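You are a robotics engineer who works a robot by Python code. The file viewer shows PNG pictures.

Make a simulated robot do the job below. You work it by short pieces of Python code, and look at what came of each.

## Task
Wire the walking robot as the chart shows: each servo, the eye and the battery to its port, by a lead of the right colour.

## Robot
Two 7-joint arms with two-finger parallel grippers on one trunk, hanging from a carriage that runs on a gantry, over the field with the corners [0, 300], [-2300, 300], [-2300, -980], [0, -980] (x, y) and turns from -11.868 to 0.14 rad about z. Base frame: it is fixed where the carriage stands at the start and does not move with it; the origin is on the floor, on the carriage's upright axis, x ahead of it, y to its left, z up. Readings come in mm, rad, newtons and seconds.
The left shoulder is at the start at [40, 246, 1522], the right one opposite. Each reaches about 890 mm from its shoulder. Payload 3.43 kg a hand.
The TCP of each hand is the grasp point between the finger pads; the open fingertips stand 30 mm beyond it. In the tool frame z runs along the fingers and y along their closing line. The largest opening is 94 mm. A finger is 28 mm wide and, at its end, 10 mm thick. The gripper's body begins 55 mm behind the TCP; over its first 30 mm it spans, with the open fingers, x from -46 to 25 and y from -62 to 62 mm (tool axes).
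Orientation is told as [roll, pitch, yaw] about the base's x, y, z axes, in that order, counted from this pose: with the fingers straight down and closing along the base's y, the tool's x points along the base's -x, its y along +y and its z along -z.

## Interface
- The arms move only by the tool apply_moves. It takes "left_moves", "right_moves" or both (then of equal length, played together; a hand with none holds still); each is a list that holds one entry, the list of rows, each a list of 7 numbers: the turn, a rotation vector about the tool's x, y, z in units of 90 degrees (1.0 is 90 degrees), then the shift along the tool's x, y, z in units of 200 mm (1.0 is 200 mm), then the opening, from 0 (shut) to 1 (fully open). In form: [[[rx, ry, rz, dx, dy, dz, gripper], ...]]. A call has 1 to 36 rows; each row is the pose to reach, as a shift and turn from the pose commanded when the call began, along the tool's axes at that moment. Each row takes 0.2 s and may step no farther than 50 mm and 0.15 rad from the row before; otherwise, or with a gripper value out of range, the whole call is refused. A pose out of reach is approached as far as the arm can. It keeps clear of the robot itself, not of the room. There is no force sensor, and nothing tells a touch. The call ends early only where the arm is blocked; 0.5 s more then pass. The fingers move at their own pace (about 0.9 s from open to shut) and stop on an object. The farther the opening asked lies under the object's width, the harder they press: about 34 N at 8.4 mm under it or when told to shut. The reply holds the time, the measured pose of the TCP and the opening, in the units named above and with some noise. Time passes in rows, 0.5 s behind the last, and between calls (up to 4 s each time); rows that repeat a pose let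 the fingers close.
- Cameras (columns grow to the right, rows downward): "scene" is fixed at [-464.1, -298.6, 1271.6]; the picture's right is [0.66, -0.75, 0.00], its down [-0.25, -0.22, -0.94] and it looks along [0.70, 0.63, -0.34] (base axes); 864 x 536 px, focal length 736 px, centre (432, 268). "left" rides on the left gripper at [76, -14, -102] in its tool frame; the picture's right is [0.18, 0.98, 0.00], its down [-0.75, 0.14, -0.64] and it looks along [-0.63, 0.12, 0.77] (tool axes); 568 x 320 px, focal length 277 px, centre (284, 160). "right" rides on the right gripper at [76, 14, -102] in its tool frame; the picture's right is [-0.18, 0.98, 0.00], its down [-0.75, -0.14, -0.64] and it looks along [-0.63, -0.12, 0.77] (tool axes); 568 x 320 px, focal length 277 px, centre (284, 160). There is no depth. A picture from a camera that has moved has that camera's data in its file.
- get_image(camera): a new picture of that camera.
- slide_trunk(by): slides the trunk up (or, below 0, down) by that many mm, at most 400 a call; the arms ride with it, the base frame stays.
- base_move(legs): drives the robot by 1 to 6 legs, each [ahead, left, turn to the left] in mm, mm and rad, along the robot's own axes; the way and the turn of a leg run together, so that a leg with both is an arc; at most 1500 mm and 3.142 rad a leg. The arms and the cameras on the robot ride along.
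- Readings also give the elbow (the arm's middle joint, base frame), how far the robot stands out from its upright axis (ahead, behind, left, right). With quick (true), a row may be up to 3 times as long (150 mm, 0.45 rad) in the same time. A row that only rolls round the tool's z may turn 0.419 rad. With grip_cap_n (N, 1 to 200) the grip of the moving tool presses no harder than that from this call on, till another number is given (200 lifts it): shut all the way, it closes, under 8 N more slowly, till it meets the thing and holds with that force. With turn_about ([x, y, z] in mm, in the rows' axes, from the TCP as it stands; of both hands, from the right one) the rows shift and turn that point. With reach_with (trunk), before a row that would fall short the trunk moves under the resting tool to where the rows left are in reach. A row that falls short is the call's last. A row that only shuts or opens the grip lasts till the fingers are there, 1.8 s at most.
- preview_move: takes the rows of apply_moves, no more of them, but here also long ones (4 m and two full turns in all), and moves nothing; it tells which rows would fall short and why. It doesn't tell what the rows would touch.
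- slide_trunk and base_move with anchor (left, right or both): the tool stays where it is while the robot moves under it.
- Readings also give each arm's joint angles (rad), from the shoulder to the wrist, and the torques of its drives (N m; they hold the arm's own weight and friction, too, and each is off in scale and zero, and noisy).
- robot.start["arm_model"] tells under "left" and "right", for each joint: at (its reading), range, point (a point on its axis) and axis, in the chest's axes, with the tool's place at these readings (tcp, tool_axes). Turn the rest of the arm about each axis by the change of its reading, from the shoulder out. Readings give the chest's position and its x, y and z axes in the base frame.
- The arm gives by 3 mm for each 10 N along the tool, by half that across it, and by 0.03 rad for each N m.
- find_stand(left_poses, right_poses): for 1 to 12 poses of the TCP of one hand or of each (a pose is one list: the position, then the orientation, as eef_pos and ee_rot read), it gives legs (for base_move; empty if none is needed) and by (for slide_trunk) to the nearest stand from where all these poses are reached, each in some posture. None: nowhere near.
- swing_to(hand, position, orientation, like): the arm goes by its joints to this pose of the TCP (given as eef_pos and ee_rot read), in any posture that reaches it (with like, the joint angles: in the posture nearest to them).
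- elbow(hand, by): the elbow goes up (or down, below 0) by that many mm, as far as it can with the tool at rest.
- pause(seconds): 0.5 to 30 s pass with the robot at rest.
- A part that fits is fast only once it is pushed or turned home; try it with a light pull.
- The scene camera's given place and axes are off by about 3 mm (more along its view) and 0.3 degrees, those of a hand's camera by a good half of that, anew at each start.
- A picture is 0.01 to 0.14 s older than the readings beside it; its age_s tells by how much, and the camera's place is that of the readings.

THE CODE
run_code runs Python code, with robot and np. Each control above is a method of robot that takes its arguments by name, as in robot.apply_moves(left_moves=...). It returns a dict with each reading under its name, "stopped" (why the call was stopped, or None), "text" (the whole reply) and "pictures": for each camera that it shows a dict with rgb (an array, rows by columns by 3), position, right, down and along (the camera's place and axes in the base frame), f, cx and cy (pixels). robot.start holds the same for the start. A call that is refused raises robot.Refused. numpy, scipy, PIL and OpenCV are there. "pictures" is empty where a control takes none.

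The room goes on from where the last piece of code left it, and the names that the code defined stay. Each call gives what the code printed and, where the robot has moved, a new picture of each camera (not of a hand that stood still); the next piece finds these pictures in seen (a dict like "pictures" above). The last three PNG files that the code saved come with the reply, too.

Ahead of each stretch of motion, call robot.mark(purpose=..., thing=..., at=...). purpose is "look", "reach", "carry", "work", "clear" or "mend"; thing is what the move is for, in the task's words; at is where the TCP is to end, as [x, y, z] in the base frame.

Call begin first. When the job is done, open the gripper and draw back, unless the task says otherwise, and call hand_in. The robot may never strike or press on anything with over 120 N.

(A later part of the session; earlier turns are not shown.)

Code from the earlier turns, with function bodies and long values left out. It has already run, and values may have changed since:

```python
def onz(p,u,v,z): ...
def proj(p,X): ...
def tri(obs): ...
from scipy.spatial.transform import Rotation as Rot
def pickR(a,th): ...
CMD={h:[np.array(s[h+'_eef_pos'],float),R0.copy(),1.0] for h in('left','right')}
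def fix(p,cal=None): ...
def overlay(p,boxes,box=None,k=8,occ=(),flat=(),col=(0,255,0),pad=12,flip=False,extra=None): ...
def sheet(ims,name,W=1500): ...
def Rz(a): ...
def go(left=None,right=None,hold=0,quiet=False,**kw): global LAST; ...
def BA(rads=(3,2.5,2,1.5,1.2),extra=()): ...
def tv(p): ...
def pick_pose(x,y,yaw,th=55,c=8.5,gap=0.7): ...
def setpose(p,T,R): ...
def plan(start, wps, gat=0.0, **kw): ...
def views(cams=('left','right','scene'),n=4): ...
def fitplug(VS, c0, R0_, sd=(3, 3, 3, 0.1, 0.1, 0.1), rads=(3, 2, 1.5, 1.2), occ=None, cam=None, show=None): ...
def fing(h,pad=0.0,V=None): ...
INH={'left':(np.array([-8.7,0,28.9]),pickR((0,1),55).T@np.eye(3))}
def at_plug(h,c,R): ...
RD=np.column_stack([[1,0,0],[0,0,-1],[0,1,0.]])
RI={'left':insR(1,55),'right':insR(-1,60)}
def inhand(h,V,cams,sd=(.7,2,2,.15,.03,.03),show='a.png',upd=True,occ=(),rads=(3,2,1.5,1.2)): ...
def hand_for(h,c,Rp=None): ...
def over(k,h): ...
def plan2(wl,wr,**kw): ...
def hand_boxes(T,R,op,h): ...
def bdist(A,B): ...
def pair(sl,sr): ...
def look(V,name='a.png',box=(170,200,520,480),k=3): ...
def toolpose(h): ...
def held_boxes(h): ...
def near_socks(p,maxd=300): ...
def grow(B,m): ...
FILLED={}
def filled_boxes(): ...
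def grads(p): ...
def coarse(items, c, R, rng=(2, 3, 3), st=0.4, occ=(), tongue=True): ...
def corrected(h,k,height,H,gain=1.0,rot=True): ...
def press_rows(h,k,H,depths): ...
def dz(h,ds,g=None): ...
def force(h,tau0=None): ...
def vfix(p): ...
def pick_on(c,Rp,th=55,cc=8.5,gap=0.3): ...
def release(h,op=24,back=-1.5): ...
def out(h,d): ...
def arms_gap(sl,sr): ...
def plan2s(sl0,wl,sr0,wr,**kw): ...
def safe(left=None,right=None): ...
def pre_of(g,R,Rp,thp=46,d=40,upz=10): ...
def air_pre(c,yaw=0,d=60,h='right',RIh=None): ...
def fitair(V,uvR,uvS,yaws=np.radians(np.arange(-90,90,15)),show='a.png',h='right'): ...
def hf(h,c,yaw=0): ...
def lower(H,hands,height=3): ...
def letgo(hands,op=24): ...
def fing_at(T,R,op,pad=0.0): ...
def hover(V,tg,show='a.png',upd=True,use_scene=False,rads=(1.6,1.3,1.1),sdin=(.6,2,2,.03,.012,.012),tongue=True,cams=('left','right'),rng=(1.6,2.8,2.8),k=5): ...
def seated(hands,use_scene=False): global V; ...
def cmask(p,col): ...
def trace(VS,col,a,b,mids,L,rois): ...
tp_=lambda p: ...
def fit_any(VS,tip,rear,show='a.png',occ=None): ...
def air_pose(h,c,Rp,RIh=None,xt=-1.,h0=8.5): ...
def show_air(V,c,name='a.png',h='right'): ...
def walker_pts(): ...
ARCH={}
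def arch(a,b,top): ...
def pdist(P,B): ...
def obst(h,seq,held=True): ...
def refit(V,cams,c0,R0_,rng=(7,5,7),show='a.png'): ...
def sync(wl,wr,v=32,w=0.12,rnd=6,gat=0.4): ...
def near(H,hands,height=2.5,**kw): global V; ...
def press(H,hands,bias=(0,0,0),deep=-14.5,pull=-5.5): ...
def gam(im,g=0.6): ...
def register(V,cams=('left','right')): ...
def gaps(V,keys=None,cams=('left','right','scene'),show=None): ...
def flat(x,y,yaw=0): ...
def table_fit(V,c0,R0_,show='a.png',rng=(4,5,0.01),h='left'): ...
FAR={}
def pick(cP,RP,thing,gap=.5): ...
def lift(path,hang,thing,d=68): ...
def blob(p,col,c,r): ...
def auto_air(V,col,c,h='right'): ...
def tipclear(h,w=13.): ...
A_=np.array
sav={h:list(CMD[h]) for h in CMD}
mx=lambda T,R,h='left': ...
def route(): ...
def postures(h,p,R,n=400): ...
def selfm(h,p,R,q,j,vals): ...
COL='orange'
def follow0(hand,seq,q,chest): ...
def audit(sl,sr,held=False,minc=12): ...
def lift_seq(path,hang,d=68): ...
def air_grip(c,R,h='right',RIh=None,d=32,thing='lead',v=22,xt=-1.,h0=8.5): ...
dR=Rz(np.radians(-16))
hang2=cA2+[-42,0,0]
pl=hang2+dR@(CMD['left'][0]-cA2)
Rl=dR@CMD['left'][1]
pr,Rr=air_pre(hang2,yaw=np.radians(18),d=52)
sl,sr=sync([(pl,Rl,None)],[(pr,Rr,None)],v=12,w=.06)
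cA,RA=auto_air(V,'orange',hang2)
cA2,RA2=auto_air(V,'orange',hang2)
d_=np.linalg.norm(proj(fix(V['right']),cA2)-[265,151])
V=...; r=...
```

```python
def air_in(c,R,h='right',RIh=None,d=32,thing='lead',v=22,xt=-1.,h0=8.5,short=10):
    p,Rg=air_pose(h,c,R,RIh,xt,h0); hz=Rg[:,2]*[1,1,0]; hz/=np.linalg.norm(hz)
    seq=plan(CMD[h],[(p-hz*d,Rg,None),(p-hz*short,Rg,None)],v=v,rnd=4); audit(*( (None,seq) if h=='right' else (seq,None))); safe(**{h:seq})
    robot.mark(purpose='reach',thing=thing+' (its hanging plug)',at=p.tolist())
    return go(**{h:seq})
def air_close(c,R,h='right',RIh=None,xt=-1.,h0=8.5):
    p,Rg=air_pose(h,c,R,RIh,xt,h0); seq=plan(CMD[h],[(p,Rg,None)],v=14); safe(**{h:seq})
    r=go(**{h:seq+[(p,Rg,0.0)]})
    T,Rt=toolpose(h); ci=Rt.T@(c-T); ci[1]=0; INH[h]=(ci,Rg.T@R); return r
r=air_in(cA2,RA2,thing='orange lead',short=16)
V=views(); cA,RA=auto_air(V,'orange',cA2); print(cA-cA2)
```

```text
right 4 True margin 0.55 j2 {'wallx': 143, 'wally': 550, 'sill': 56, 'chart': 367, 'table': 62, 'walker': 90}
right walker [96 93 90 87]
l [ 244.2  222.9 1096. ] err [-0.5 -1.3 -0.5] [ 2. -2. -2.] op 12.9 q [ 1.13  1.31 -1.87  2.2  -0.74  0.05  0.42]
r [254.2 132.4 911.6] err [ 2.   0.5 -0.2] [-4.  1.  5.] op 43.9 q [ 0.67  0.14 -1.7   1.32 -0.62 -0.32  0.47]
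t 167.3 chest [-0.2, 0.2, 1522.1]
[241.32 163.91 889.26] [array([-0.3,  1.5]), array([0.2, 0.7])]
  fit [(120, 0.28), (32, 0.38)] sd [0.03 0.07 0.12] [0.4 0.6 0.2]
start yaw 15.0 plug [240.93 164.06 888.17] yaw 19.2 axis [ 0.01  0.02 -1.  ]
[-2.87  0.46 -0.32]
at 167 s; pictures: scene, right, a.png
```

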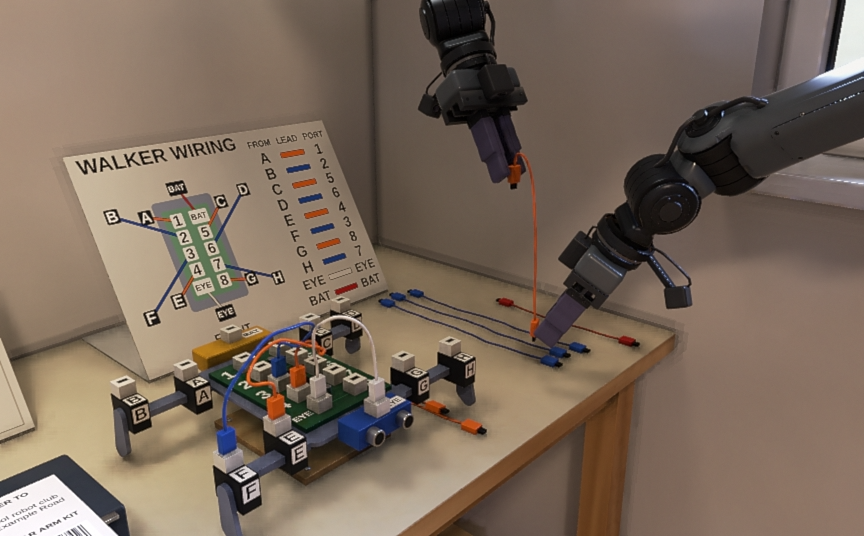

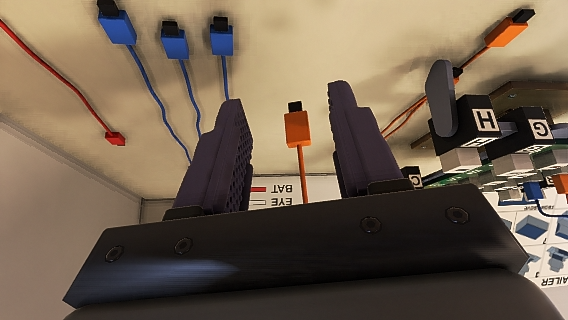

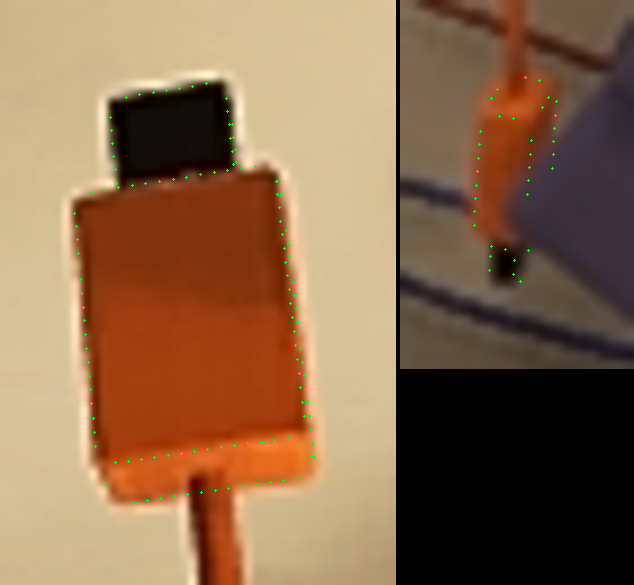

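```python
Rm=Rz(np.radians(18.5))@RD
r=air_close(A_([240.5,163.2,888.3]),Rm)
V=views(); B=held_boxes('right'); sheet([overlay(fix(V['right']),B,k=6,pad=14),overlay(fix(V['scene']),B,k=8,pad=14)],'a.png'); print(INH['right'][0])
S=fix(V['scene']); sheet([overlay(S,[],(200,290,420,470),5)],'b.png')
```

```text
l [ 244.2  222.8 1095.9] err [-0.5 -1.4 -0.6] [ 3. -3. -1.] op 12.9 q [ 1.13  1.31 -1.87  2.2  -0.74  0.05  0.42]
r [246.2 149.4 912.9] err [0.7 1.2 0.6] [ 4. -3. -0.] op 12.7 q [ 0.67  0.08 -1.7   1.27 -0.68 -0.34  0.51]
t 169.5 chest [-0.2, 0.1, 1522.1]
[-0.53  0.   28.75]
at 170 s; pictures: scene, right, a.png, b.png
```

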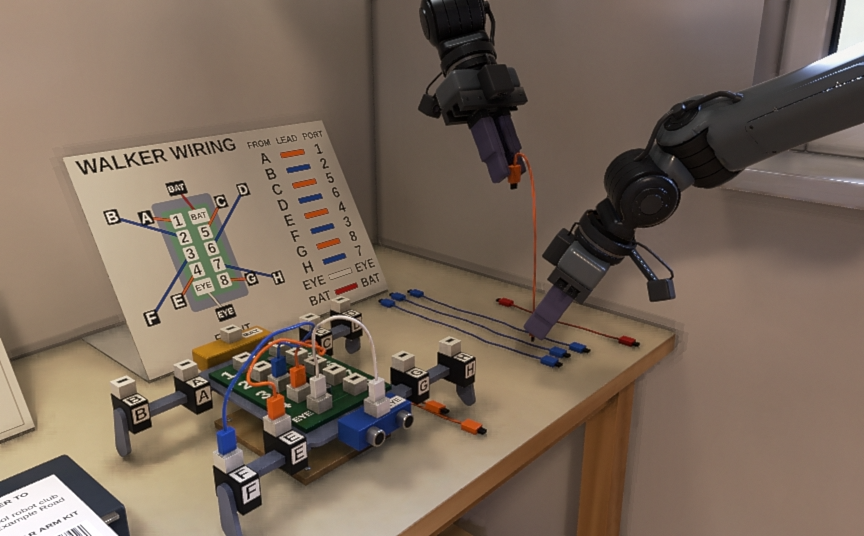

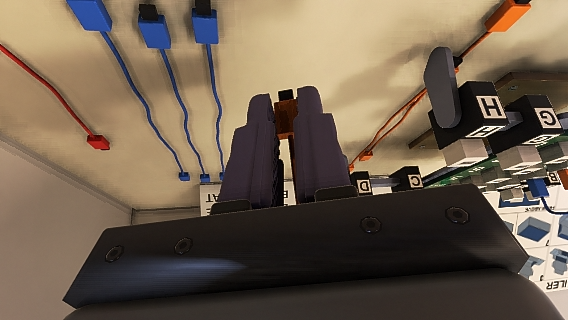

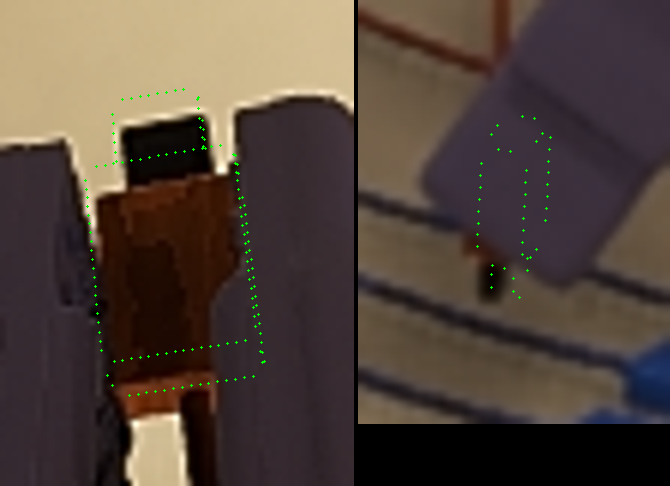

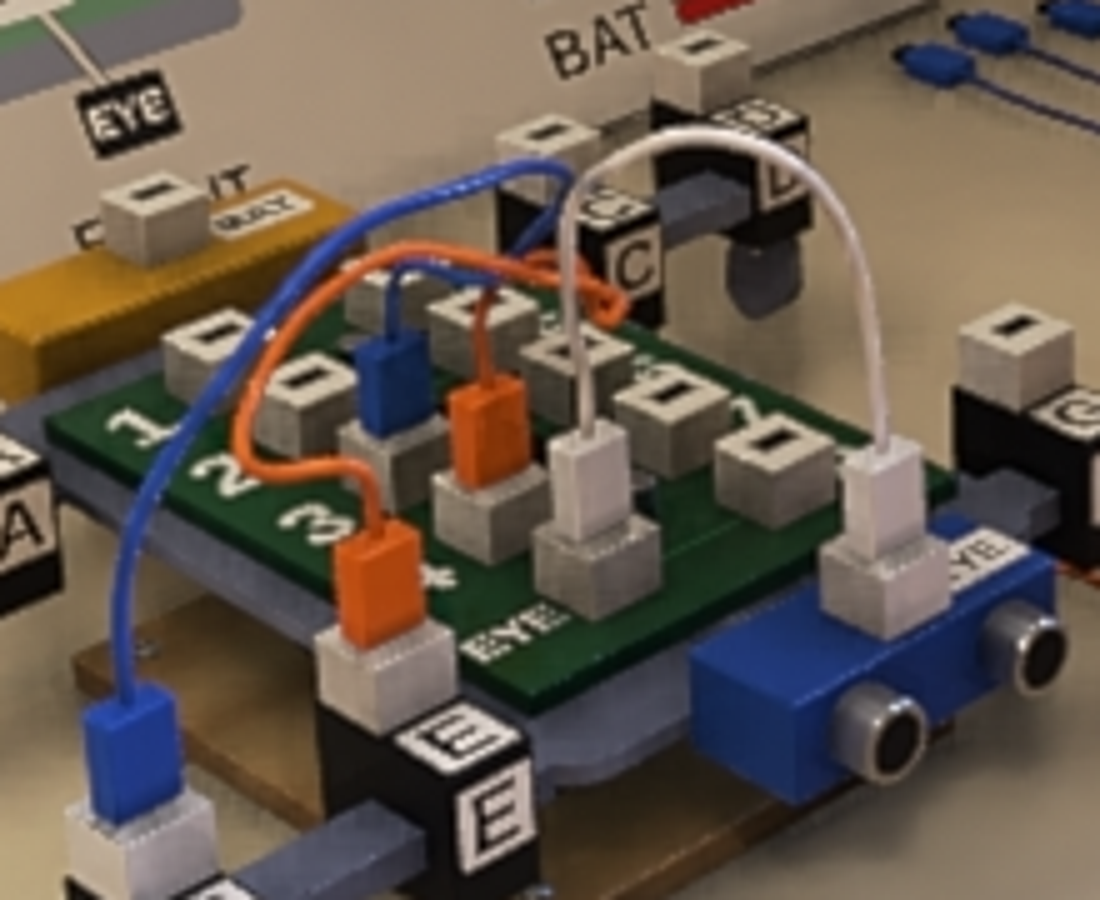

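```python
V=views(); T,Rt=toolpose('right')
c,R=refit(V,['right','scene'],T+Rt@INH['right'][0],Rt@INH['right'][1],rng=(2,5,5))
ci=Rt.T@(c-T); print(ci); INH['right']=(ci*[1,0,1],Rt.T@R); tipclear('right')
q=dict(V['right']); setpose(q,sav['right'][0],sav['right'][1]); q=fix(q); S=fix(V['scene'])
un=lambda x,y:(568-x/2,320-(y-640)/2); sc=lambda x,y:(200+x/5,290+y/5)
for nm,a,b in[('plug3',un(802,915),sc(393,338)),('blue bend',un(806,878),sc(402,266)),('blue2',un(836,872),sc(490,282)),('blue3',un(870,845),sc(545,225)),('or tip',un(955,855),sc(620,305))]:
    print(nm,*tri([(q,*a),(S,*b)]))
for z in(960,970,980,990,1000): print(onz(S,*sc(570,178),z),onz(S,*sc(400,205),z))
```

```text
fit [(83, 0.34), (7, 0.42)] sd [0.06 0.18 0.31] [0.5 1.1 0.3]
shift [-0.12 -1.59  1.83] turn [ 0.99 -2.32  1.28] at [240.88 165.26 889.9 ]
[-2.92  0.12 28.29]
right in tool [-2.9  0.  28.3] finger over the socket top when home: 3.1 lowest 0.6 at -13.1
plug3 [-59.11 279.09 922.3 ] [array([ 0.8, -0.2]), array([ 0.6, -0.2])]
blue bend [-58.65 276.   939.25] [array([-0.2,  0. ]), array([-0.1,  0. ])]
blue2 [-63.16 245.1  946.59] [array([-4. ,  0.6]), array([-2.7,  0.6])]
blue3 [-49.45 244.81 954.63] [array([-4.8,  0.3]), array([-3.1,  0.3])]
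or tip [-63.35 198.75 957.09] [array([2.5, 0.5]), array([1.3, 0.3])]
[-36.33 247.55 960.  ] [-67.26 262.73 960.  ]
[-50.33 229.83 970.  ] [-80.25 244.51 970.  ]
[-64.34 212.11 980.  ] [-93.25 226.3  980.  ]
[-78.34 194.39 990.  ] [-106.24  208.08  990.  ]
[ -92.34  176.67 1000.  ] [-119.24  189.86 1000.  ]
at 170 s; pictures: a.png
```

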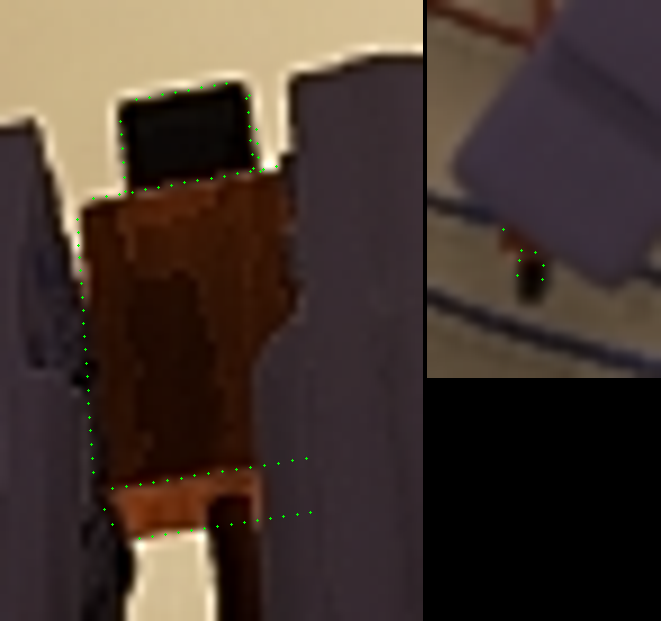

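```python
def poly(P,n=8):
    P=A_(P,float); return np.vstack([P[i]+(P[i+1]-P[i])*u for i in range(len(P)-1) for u in np.arange(n)/n]+[P[-1]])
ARCH['F3']=poly([[-58,282,920],[-58,276,939],[-58,248,946],[-45,236,967],[-93,226,980],[-150,208,975],[-180,192,945]],4)
tg={'left':'8','right':'G'}
wl=[hf('left',(170,225,1035)),hf('left',(70,228,990)),hf('left',(0,221,960)),hf('left',over('8',22))]
wr=[hf('right',(225,178,935),.15),hf('right',(145,195,968)),hf('right',(66,204,966)),hf('right',over('G',22))]
sl,sr=sync(wl,wr,v=30,rnd=5); audit(sl,sr,True); safe(sl,sr)
```

```text
left 12 True margin 0.26 j4 {'wallx': 183, 'wally': 67, 'sill': 202, 'chart': 180, 'table': 110, 'walker': 17}
left walker [179 160 137 116  98  86  74  59  48  42  29  24]
left F3 [278 256 228 200 171 142 114  86  58  33  18  13]
right 12 True margin 0.48 j2 {'wallx': 152, 'wally': 492, 'sill': 65, 'chart': 330, 'table': 68, 'walker': 28}
right walker [93 91 89 82 70 56 48 41 41 38 28 24]
hands gap [67 62 55 55 62 54 46 42 38 33 29 26] 
plug dist [180 160 138 120 106  94  86  80  74  68  64  62]
both: every row is in reach
arms gap [80 74 65 60 58 58 62 57 51 44 39 37]
at 170 s; pictures: scene
```

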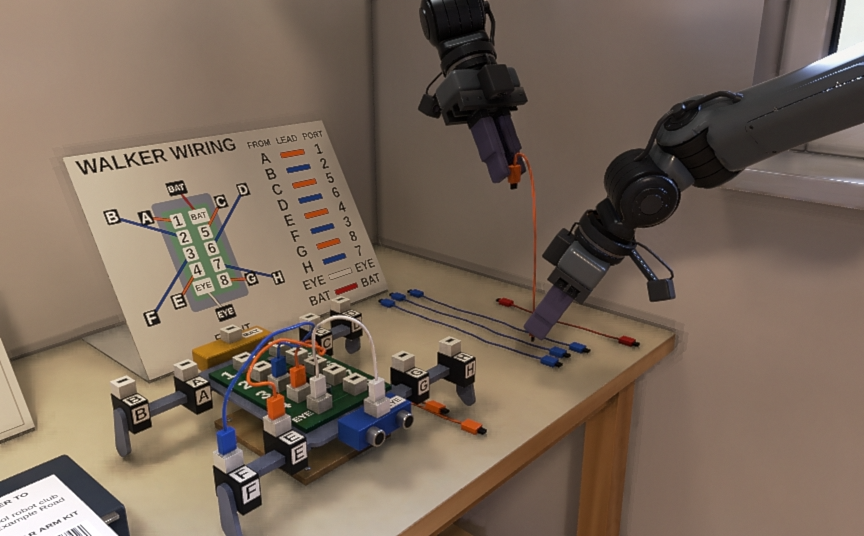

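```python
robot.mark(purpose='carry',thing='orange lead to 8 and G',at=sl[-1][0].tolist())
r=go(left=sl,right=sr)
```

```text
l [-11.  245.1 961.1] err [-0.6  2.1  1.7] [ 3.  2. -1.] op 12.9 q [ 0.34  1.27 -2.15  2.02  0.26 -0.11 -0.02]
r [ 50.2 190.  971. ] err [ 1.9  0.2 -0.2] [3. 4. 6.] op 12.7 q [ 0.46  0.03 -1.97  1.66 -0.25 -0.99  0.79]
t 172.4 chest [-1.3, -1.3, 1522.8]
at 172 s; pictures: scene, right, left
```

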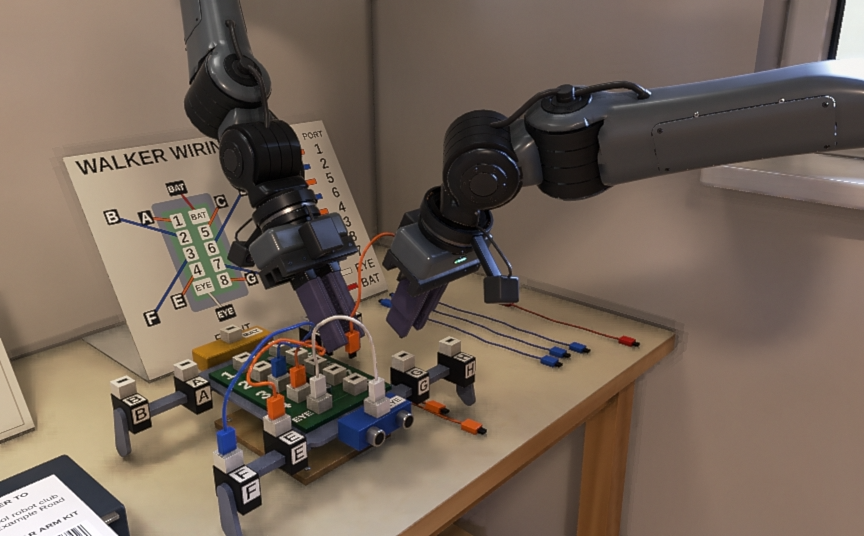

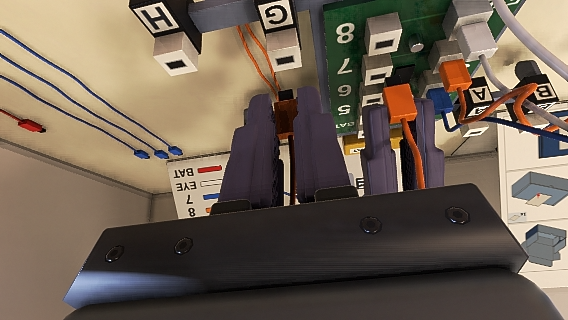

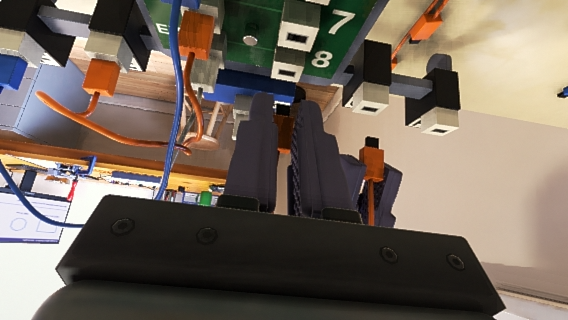

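```python
V=views(); H=hover(V,tg,sdin=(.6,2,2,.05,.012,.012),use_scene=True); tipclear('left'); tipclear('right')
```

```text
fit [(1036, 0.3), (1242, 0.31), (54, 0.11)] d [array([ 0.5,  0.3, -0.8, -0.2,  1.5, -1.9]), array([ 0.1,  0.5, -0.1, -4. ,  1.2,  0. ])]
left 8 tip-slot [ 0.13  2.24 23.63] tilt [-0.2 -0.6 -0.4] inhand change [ 0.1  -0.79 -0.18] [-0.4  0.2 -0.8] sd [0.04 0.04 0.07]
right G tip-slot [ 1.69  1.19 21.41] tilt [-0.1 -1.  -0.6] inhand change [-0.37  0.34  0.49] [-0.1  1.  -1.3] sd [0.04 0.05 0.08]
left in tool [-9.8  0.1 29.7] finger over the socket top when home: 3.4 lowest -3.4 at 18.6
right in tool [-3.2  0.4 28.8] finger over the socket top when home: 3.9 lowest 1.0 at -13.6
at 172 s; pictures: a.png
```

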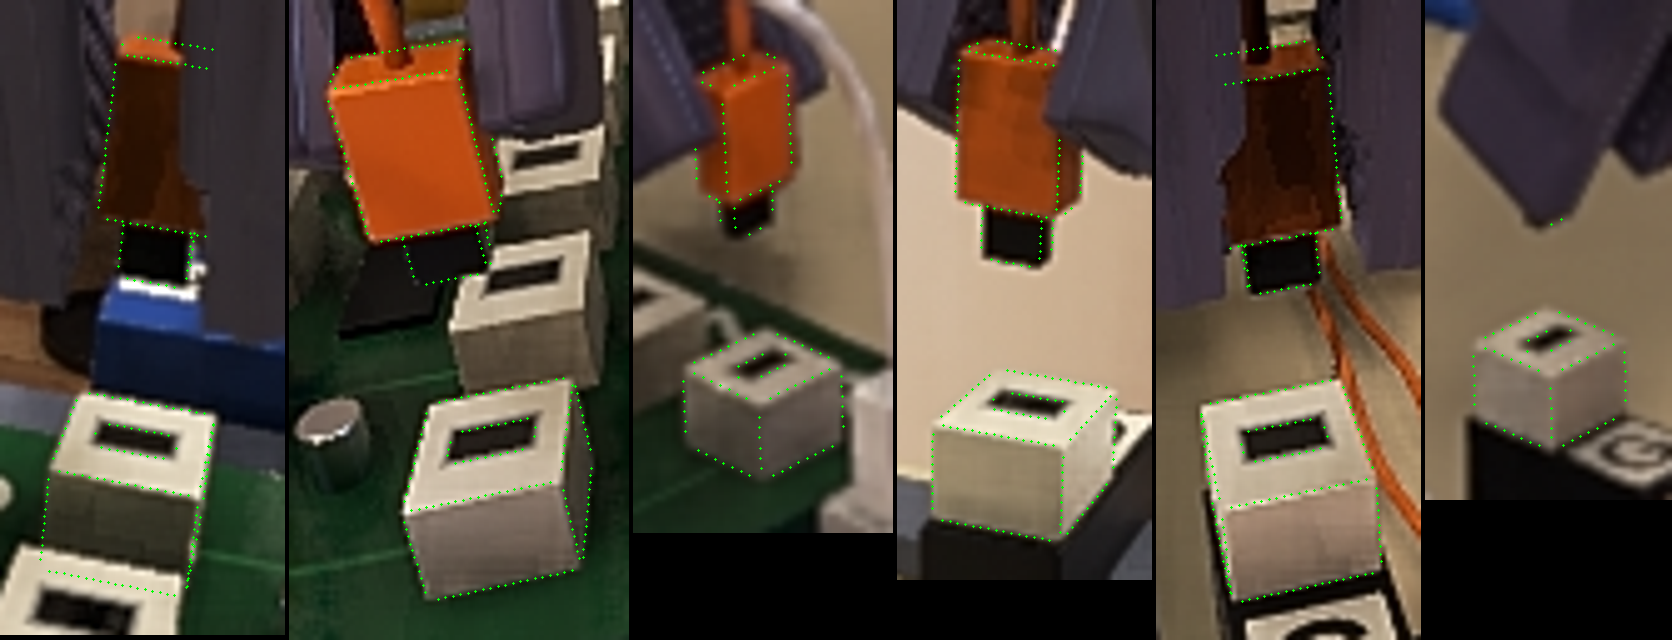

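```python
H=near(H,['left','right'])
```

```text
l [ -9.4 239.7 939.3] err [ 0.9 -0.9  0.9] [ 4. -3.  1.] op 12.9 q [ 0.32  1.21 -2.13  1.96  0.28 -0.11  0.02]
r [ 49.4 189.1 951.3] err [ 1.9  0.6 -0.9] [ 0. -3. -4.] op 12.7 q [ 0.45  0.03 -1.99  1.61 -0.22 -0.93  0.78]
t 173.7 chest [-1.3, -1.3, 1522.8]
  fit [(1087, 0.33), (1044, 0.32)] d [array([-0.3,  1.9,  0.3,  1.1, -0. ,  0.5]), array([-0. , -0.1,  0.7,  1.6,  2.4,  1.3])]
left 8 tip-slot [ 0.91 -1.44  2.74] tilt [-0.3 -0.6 -0.7] inhand change [-0.07 -0.01  0.11] [-0.4  0.9 -0.3] sd [0.04 0.04 0.07]
right G tip-slot [ 0.28 -0.08  2.53] tilt [ 0.1 -0.2 -1.1] inhand change [0.07 0.   0.06] [0.  0.5 0.1] sd [0.04 0.04 0.07]
at 174 s; pictures: scene, right, left, a.png
```

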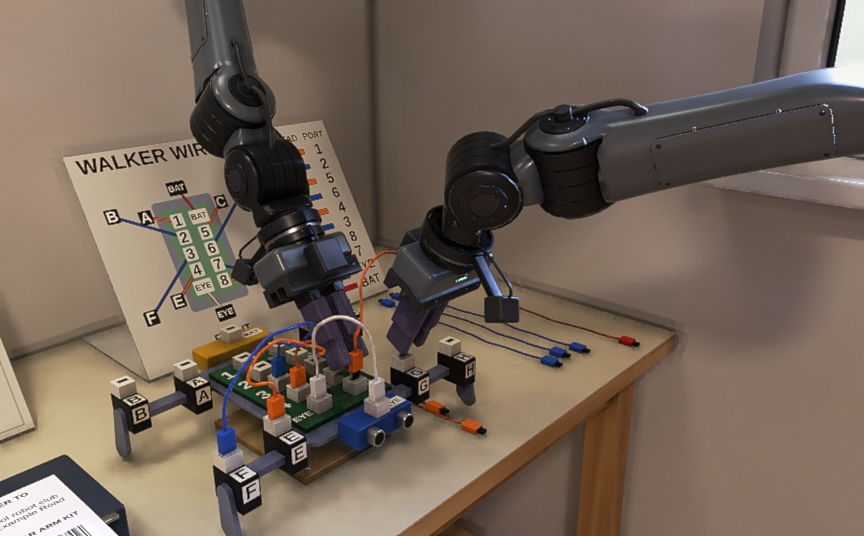

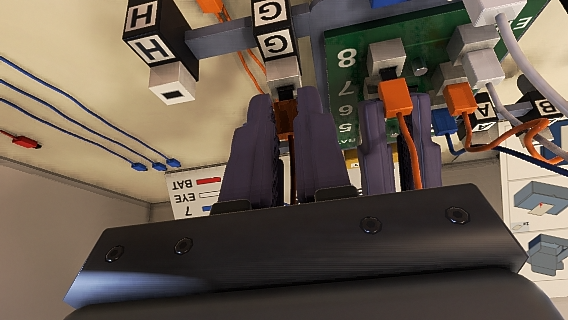

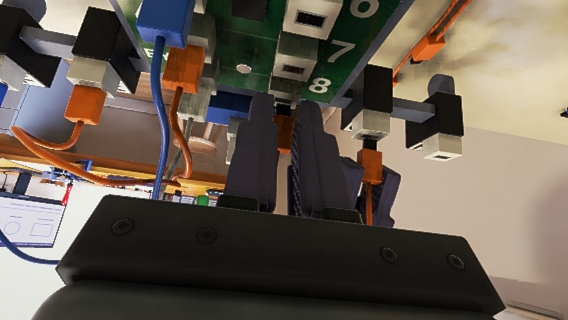

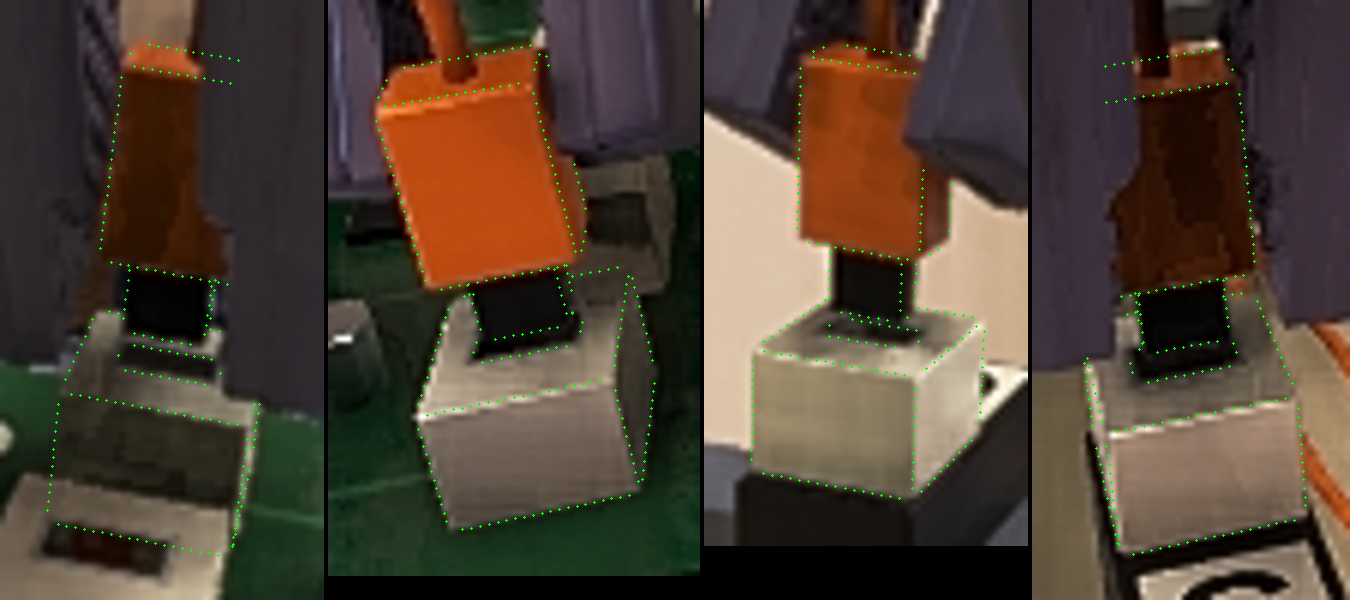

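```python
ok=press(H,['left','right'],pull=-6.3); print(ok)
def chk():
    global V
    for k in tg.values(): FILLED[k]=COL
    V=views(); gaps(V,list(tg.values()),show='a.png')
if ok: chk()
```

```text
entered (cmd -6) {'left': -4.5, 'right': -2.1} [-11.4, 0.7]
pressed {'left': -8.9, 'right': -6.8} [-22.4, -9.9]
pulled (cmd -6.3) {'left': -7.2, 'right': -6.7} [4.6, 1.6]
True
8 gap ['l 0.28(0.08)', 'r 0.23(0.09)', 's 0.11(0.15)']
G gap ['l 0.26(0.07)', 'r 0.20(0.10)']
at 177 s; pictures: scene, right, left, a.png
```

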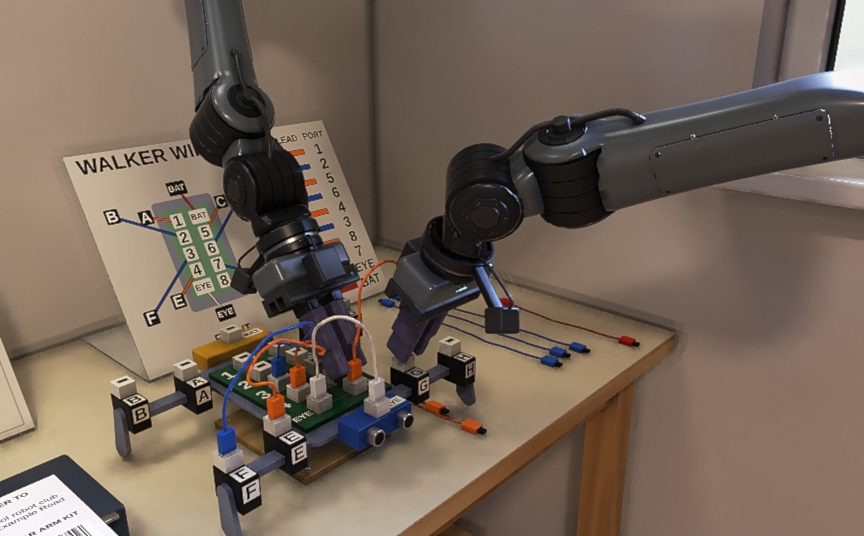

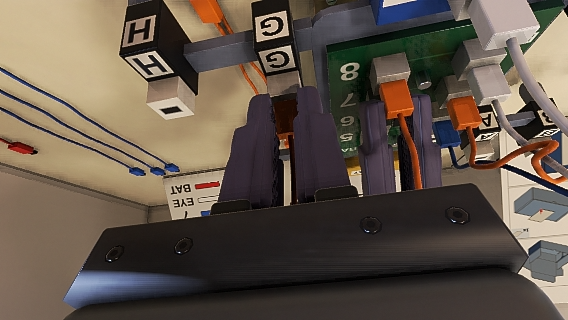

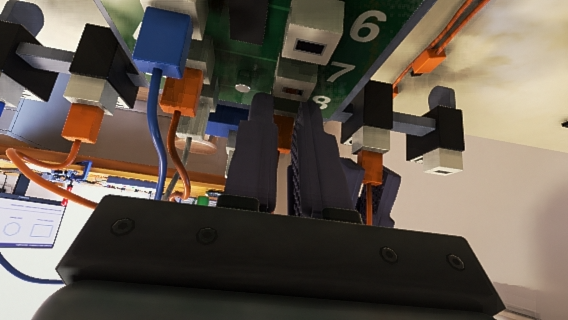

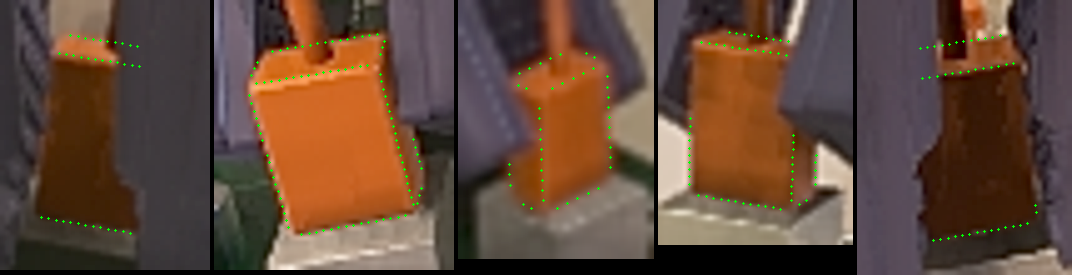

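```python
ARCH['G8']=arch('8','G',1025)
cP,RP=FAR['b290']; gL,RL=pick_on(cP,RP,gap=.5); preL,Rp_=pre_of(gL,RL,RP)
def route():
    wl=[out('left',60),(A_([70,345,1005.]),pickR((0,1),-25),None),(A_([205,395,975.]),pickR((0,1),10),None),(preL,Rp_,None)]
    wr=[out('right',55),(A_([105,95,1000.]),RI['right'],None),(A_([195,45,965.]),RI['right'],None),(A_([265,20,915.]),RI['right'],44)]
    return sync(wl,wr,v=40,rnd=5)
sl,sr=route(); audit(sl,sr); safe(sl,sr)
letgo(['left','right'],op=23)
sl,sr=route(); safe(sl,sr)
robot.mark(purpose='reach',thing='blue lead',at=preL.tolist())
r=go(left=sl,right=sr)
V=views(); cP,RP=table_fit(V,cP,RP)
```

```text
left 17 True margin 0.10 j5 {'wallx': 110, 'wally': 63, 'sill': 164, 'chart': 85, 'table': 37, 'walker': -1}
left walker [  4  31  52  66  62  59  53  50  56  69  79  88  94  95  99 104 108]
left F3 [ 17  23  50  87 124 153 179 198 216 233 246 254 261 269 277 283 287]
left G8 [  9  24  49  80 109 130 149 158 171 184 190 186 186 187 191 195 197]
right 17 True margin 0.46 j2 {'wallx': 168, 'wally': 501, 'sill': 81, 'chart': 332, 'table': 82, 'walker': 12}
right walker [  4  31  55  74  90  93  93  94  98 104 111 117 125 134 144 151 154]
right G8 [  8  15  35  61  90 110 119 135 152 169 184 195 208 220 232 241 245]
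hands gap [ 31  54  97 144 190 220 241 260 268 275 274 259 239 220 206 199 196] 
plug dist [ 65  84 121 163 207 235 256 278 299 320 337 350 362 375 386 395 398]
both: every row is in reach
arms gap [ 47  71 111 155 198 225 244 259 269 277 276 262 247 233 222 215 212]
l [285.9 418.4 884.2] err [ 0.2 -0.6 -1. ] [ 1. -2. -2.] op 22.9 q [ 0.7   0.6  -1.77  1.23 -1.37 -1.04  1.02]
r [265.6  20.3 915.1] err [0.6 0.3 0.1] [ 2. -2. -1.] op 43.6 q [ 0.74  0.46 -1.83  1.61 -0.42 -0.4   0.72]
t 181.6 chest [-0.4, 0.7, 1523.1]
  fit [(104, 0.27)] sd [0.04 0.05 0.05] [0.1 0.1 0.3]
plug [284.81 467.22 823.82] yaw -0.3
at 182 s; pictures: scene, right, left, a.png
```

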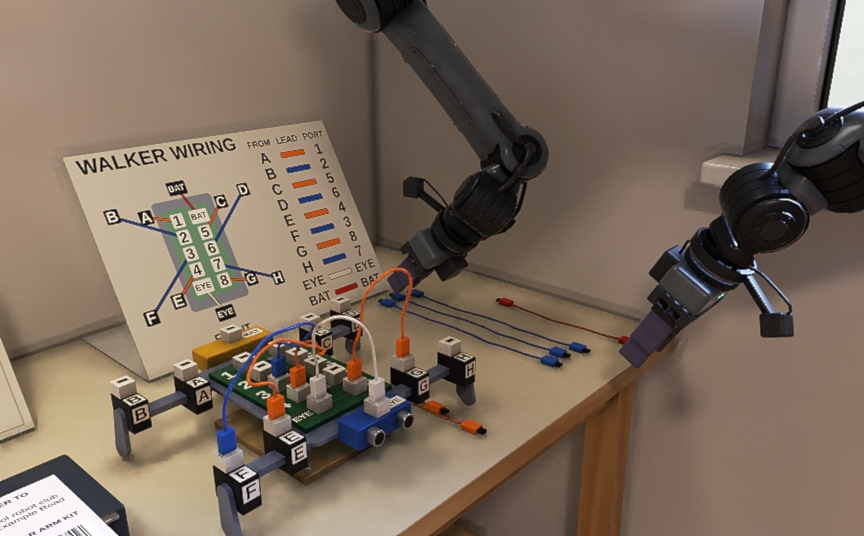

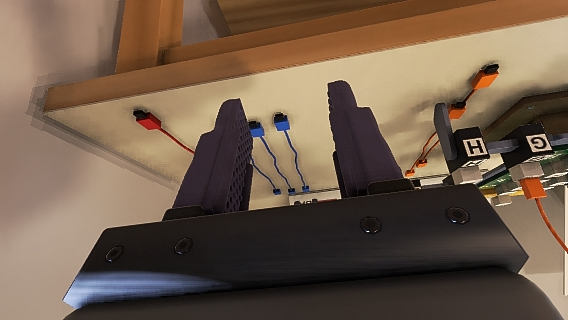

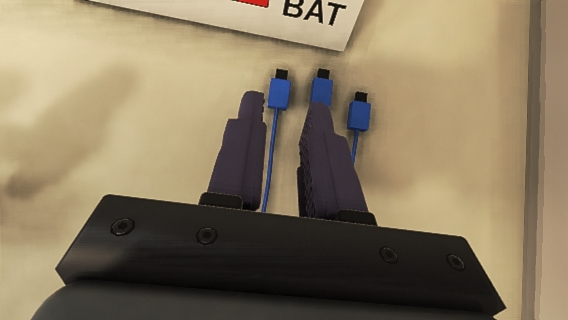

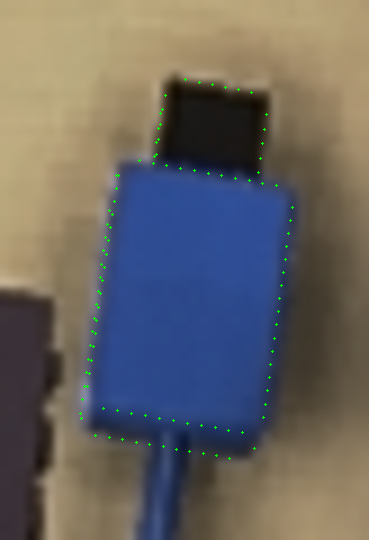

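```python
COL='blue'
r=pick(cP,RP,'blue lead'); assert 11.5<r['left_opening']<14.2
hang=(258,165,868)
sl,sr=lift_seq([((cP[0],cP[1]-13,875),48,0),((272,390,1000),12,0),((262,295,1085),-22,0),((258,200,1107),-35,0)],hang)
audit(sl,sr,True); safe(sl,sr)
robot.mark(purpose='carry',thing='blue lead',at=sl[-1][0].tolist())
r=go(left=sl,right=sr)
```

```text
l [286.2 447.5 848.6] err [ 1.5 -1.1 -0. ] [-2.  3. -2.] op 12.6 q [ 0.64  0.45 -1.84  0.89 -1.23 -1.05  0.89]
r [265.4  20.  915.2] err [0.4 0.  0.2] [-3. -2. -2.] op 43.6 q [ 0.74  0.46 -1.83  1.61 -0.42 -0.4   0.72]
t 183.6 chest [-0.4, 0.6, 1523.1]
left 17 True margin 0.10 j5 {'wallx': 111, 'wally': 66, 'sill': 180, 'chart': 50, 'table': 14, 'walker': 85}
left walker [105 105 114 125 140 146 153 162 171 179 188 199 212 223 222 222 222]
right 17 True margin 0.70 j2 {'wallx': 168, 'wally': 600, 'sill': 81, 'chart': 413, 'table': 44, 'walker': 102}
right walker [154 154 154 154 154 154 154 154 154 154 154 154 148 136 123 115 111]
hands gap [198 210 222 244 273 298 311 316 318 320 309 294 269 231 196 171 159] 
plug dist [431 422 409 398 389 381 373 365 356 345 336 328 313 289 269 260 257]
both: every row is in reach
arms gap [215 225 238 256 277 301 315 319 321 321 311 299 276 239 204 178 167]
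l [ 257.5  224.7 1126.7] err [-0.5 -0.2  0.2] [-3.  0. -3.] op 12.6 q [ 0.85  1.44 -1.52  2.31 -0.7  -0.02  0.64]
r [259.1  81.3 894.6] err [ 1.1 -0.7  0.6] [-3. -2. -2.] op 43.6 q [ 0.68  0.28 -1.81  1.45 -0.42 -0.42  0.72]
t 187.6 chest [-0.3, 0.8, 1521.3]
at 188 s; pictures: scene, right, left
```

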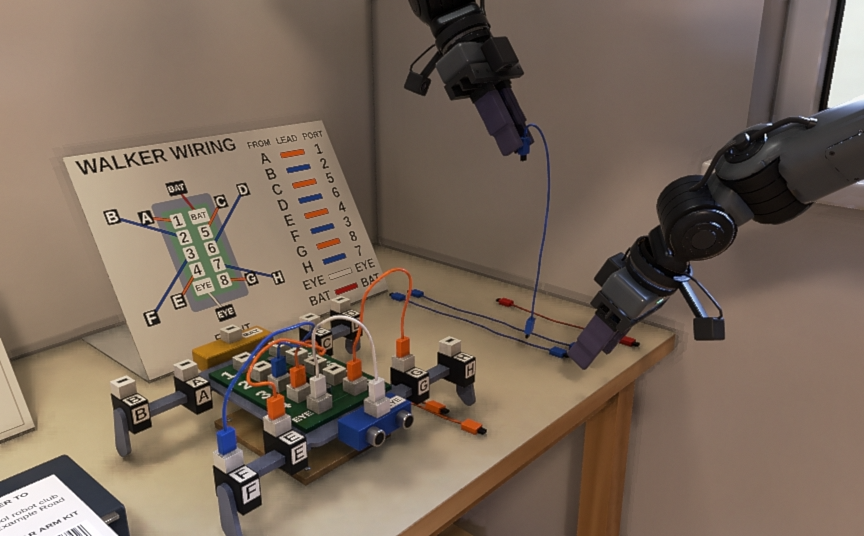

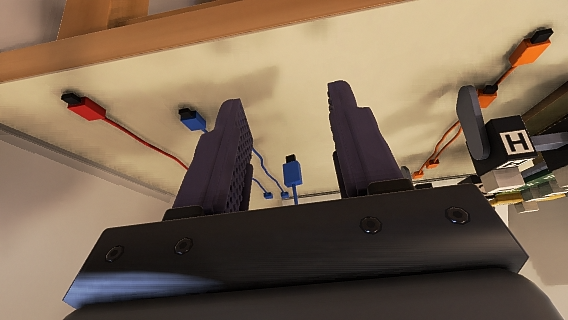

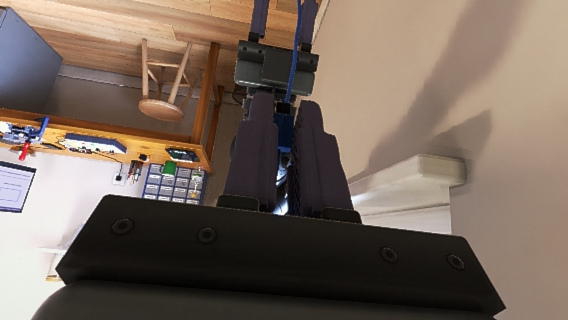

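```python
V=views(); show_air(V,hang,'b.png'); cA,RA=auto_air(V,'blue',A_(hang))
```

```text
right crop (184,30) k3.5; scene crop 491 283 k6 at x=704
[265.22 173.17 869.06] [array([ 0.1, -0.6]), array([-0. , -0.4])]
  fit [(78, 0.21), (28, 0.29)] sd [0.08 0.08 0.13] [0.7 0.9 0.4]
start yaw 15.0 plug [265.34 174.38 869.3 ] yaw 12.1 axis [ 0.01  0.07 -1.  ]
at 189 s; pictures: b.png, a.png
```

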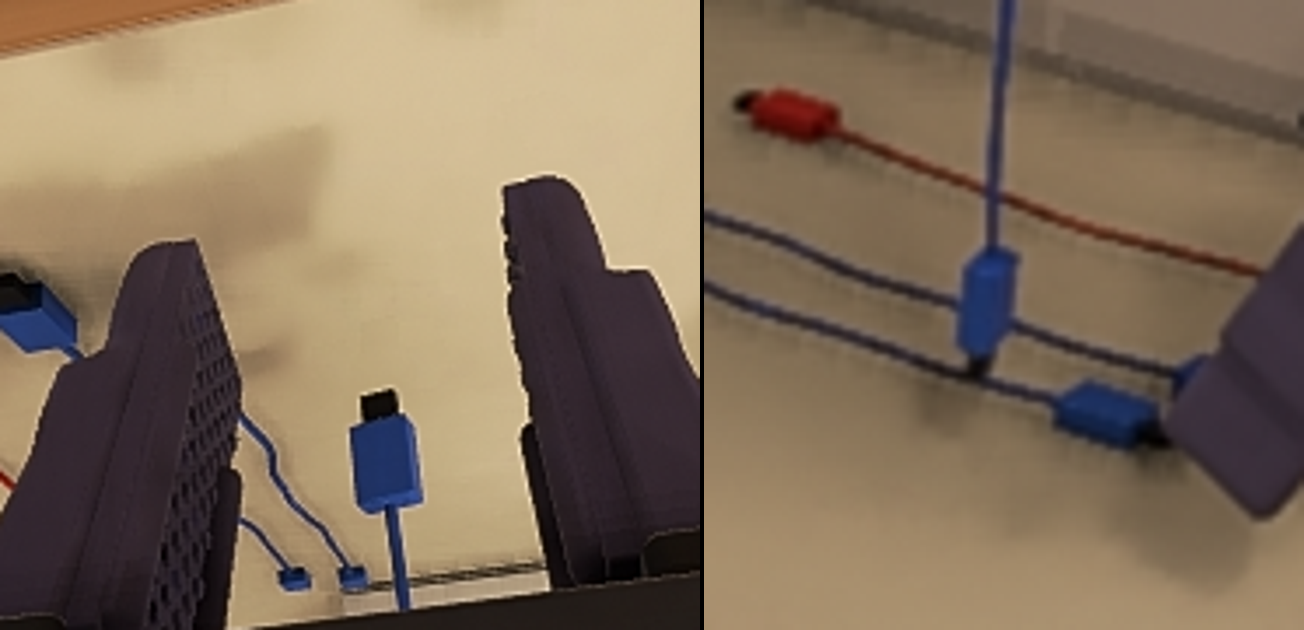

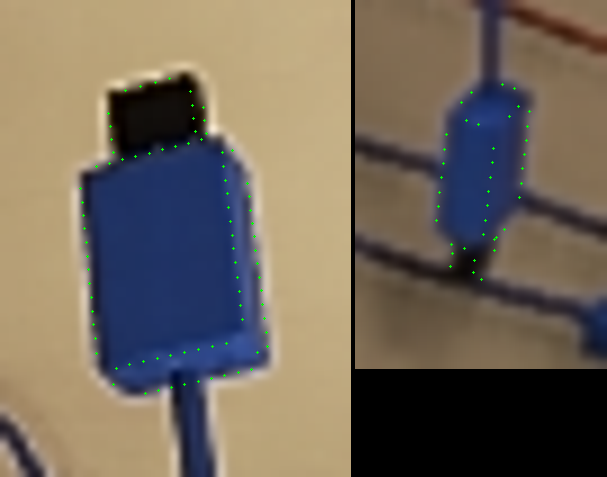

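```python
c0=A_([261,166,869.]); r=air_in(c0,Rz(np.radians(12))@RD,thing='blue lead',short=24,d=40)
robot.pause(seconds=2.5)
V=views(); cA,RA=auto_air(V,'blue',c0)
```

```text
right 5 True margin 0.52 j2 {'wallx': 140, 'wally': 555, 'sill': 52, 'chart': 369, 'table': 43, 'walker': 95}
right walker [111 111 109 106 105]
l [ 257.5  225.2 1126.7] err [-0.5  0.3  0.2] [-0.  0. -4.] op 12.6 q [ 0.84  1.44 -1.52  2.31 -0.7  -0.02  0.64]
r [270.9 126.2 892.3] err [ 1.6 -0.8 -0.7] [ 4. -1.  2.] op 43.6 q [ 0.74  0.1  -1.83  1.24 -0.54 -0.26  0.64]
t 190.6 chest [-0.1, 0.2, 1522.4]
[262.57 169.17 868.65] [array([ 0.1, -0.5]), array([-0.1, -0.3])]
  fit [(108, 0.21), (38, 0.31)] sd [0.04 0.07 0.12] [0.5 0.6 0.2]
start yaw 15.0 plug [262.56 169.95 868.4 ] yaw 11.2 axis [-0.01  0.06 -1.  ]
at 193 s; pictures: scene, right, a.png
```

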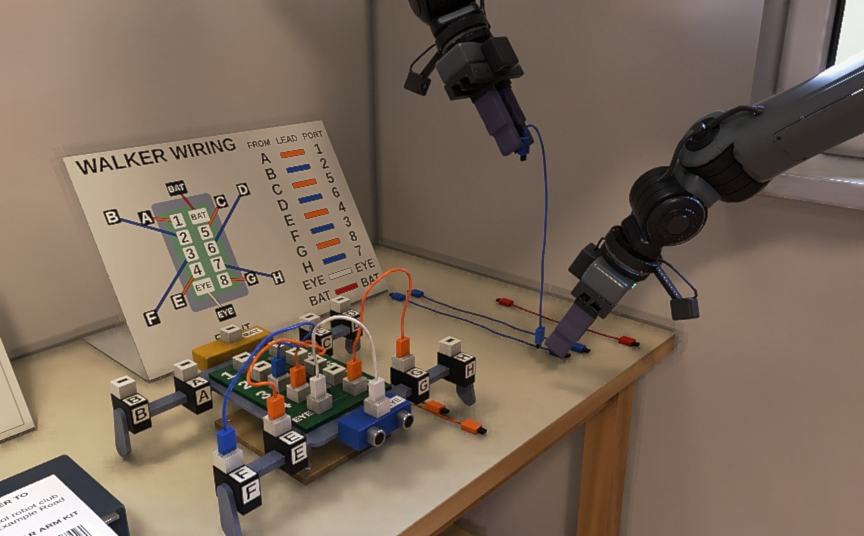

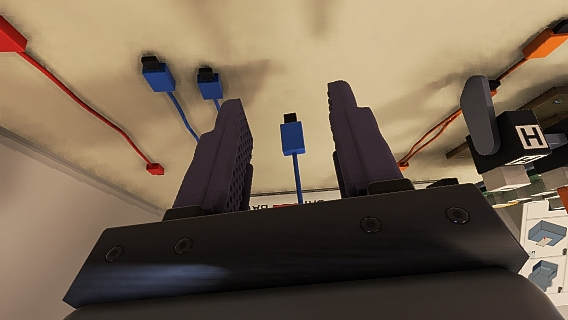

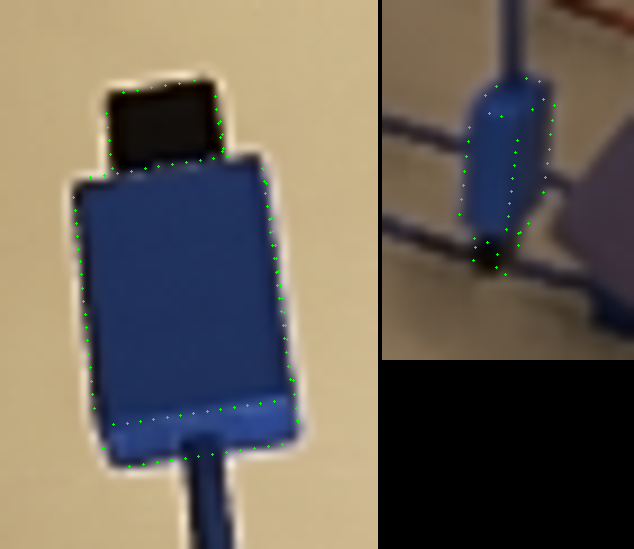

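```python
def mean_air(col,c0,n=2,first=None,h='right'):
    global V
    L_=[first] if first else []
    while len(L_)<n:
        if L_: print('t',robot.pause(seconds=0.5)['t'])
        V=views(); L_.append(auto_air(V,col,A_(c0,float),h))
    c=np.mean([a for a,b in L_],0); R=Rot.from_matrix([b for a,b in L_]).mean().as_matrix(); print('mean',c,'spread',np.ptp([a for a,b in L_],axis=0)); return c,R
cM,RM=mean_air('blue',cA,2,(cA,RA))
if np.linalg.norm(cM-cA)<4:
    r=air_close(cM,RM)
    V=views(); T,Rt=toolpose('right'); c,R=refit(V,['right','scene'],T+Rt@INH['right'][0],Rt@INH['right'][1],rng=(2,5,5))
    ci=Rt.T@(c-T); INH['right']=(ci*[1,0,1],Rt.T@R); tipclear('right')
```

```text
t 193.6
[262.57 169.17 868.66] [array([ 0.1, -0.5]), array([-0.1, -0.3])]
  fit [(108, 0.2), (37, 0.32)] sd [0.04 0.07 0.12] [0.5 0.6 0.2]
start yaw 15.0 plug [262.56 169.95 868.41] yaw 11.2 axis [-0.01  0.06 -1.  ]
mean [262.56 169.95 868.41] spread [0.   0.   0.01]
l [ 257.5  225.  1126.7] err [-0.5  0.1  0.2] [-0.  0. -4.] op 12.6 q [ 0.84  1.44 -1.52  2.31 -0.7  -0.02  0.64]
r [266.8 153.3 891.2] err [ 1.   0.4 -0.1] [ 4. -4.  6.] op 12.9 q [ 0.71  0.06 -1.82  1.18 -0.49 -0.22  0.61]
t 195.7 chest [-0.1, 0.1, 1522.4]
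  fit [(81, 0.31), (5, 0.36)] sd [0.08 0.21 0.38] [0.5 1.1 0.3]
shift [-0.41 -1.48  0.18] turn [-0.5  -0.13  0.52] at [263.16 170.16 869.9 ]
right in tool [-2.5  0.  27.3] finger over the socket top when home: 1.7 lowest -0.3 at -12.0
at 196 s; pictures: scene, right, a.png
```

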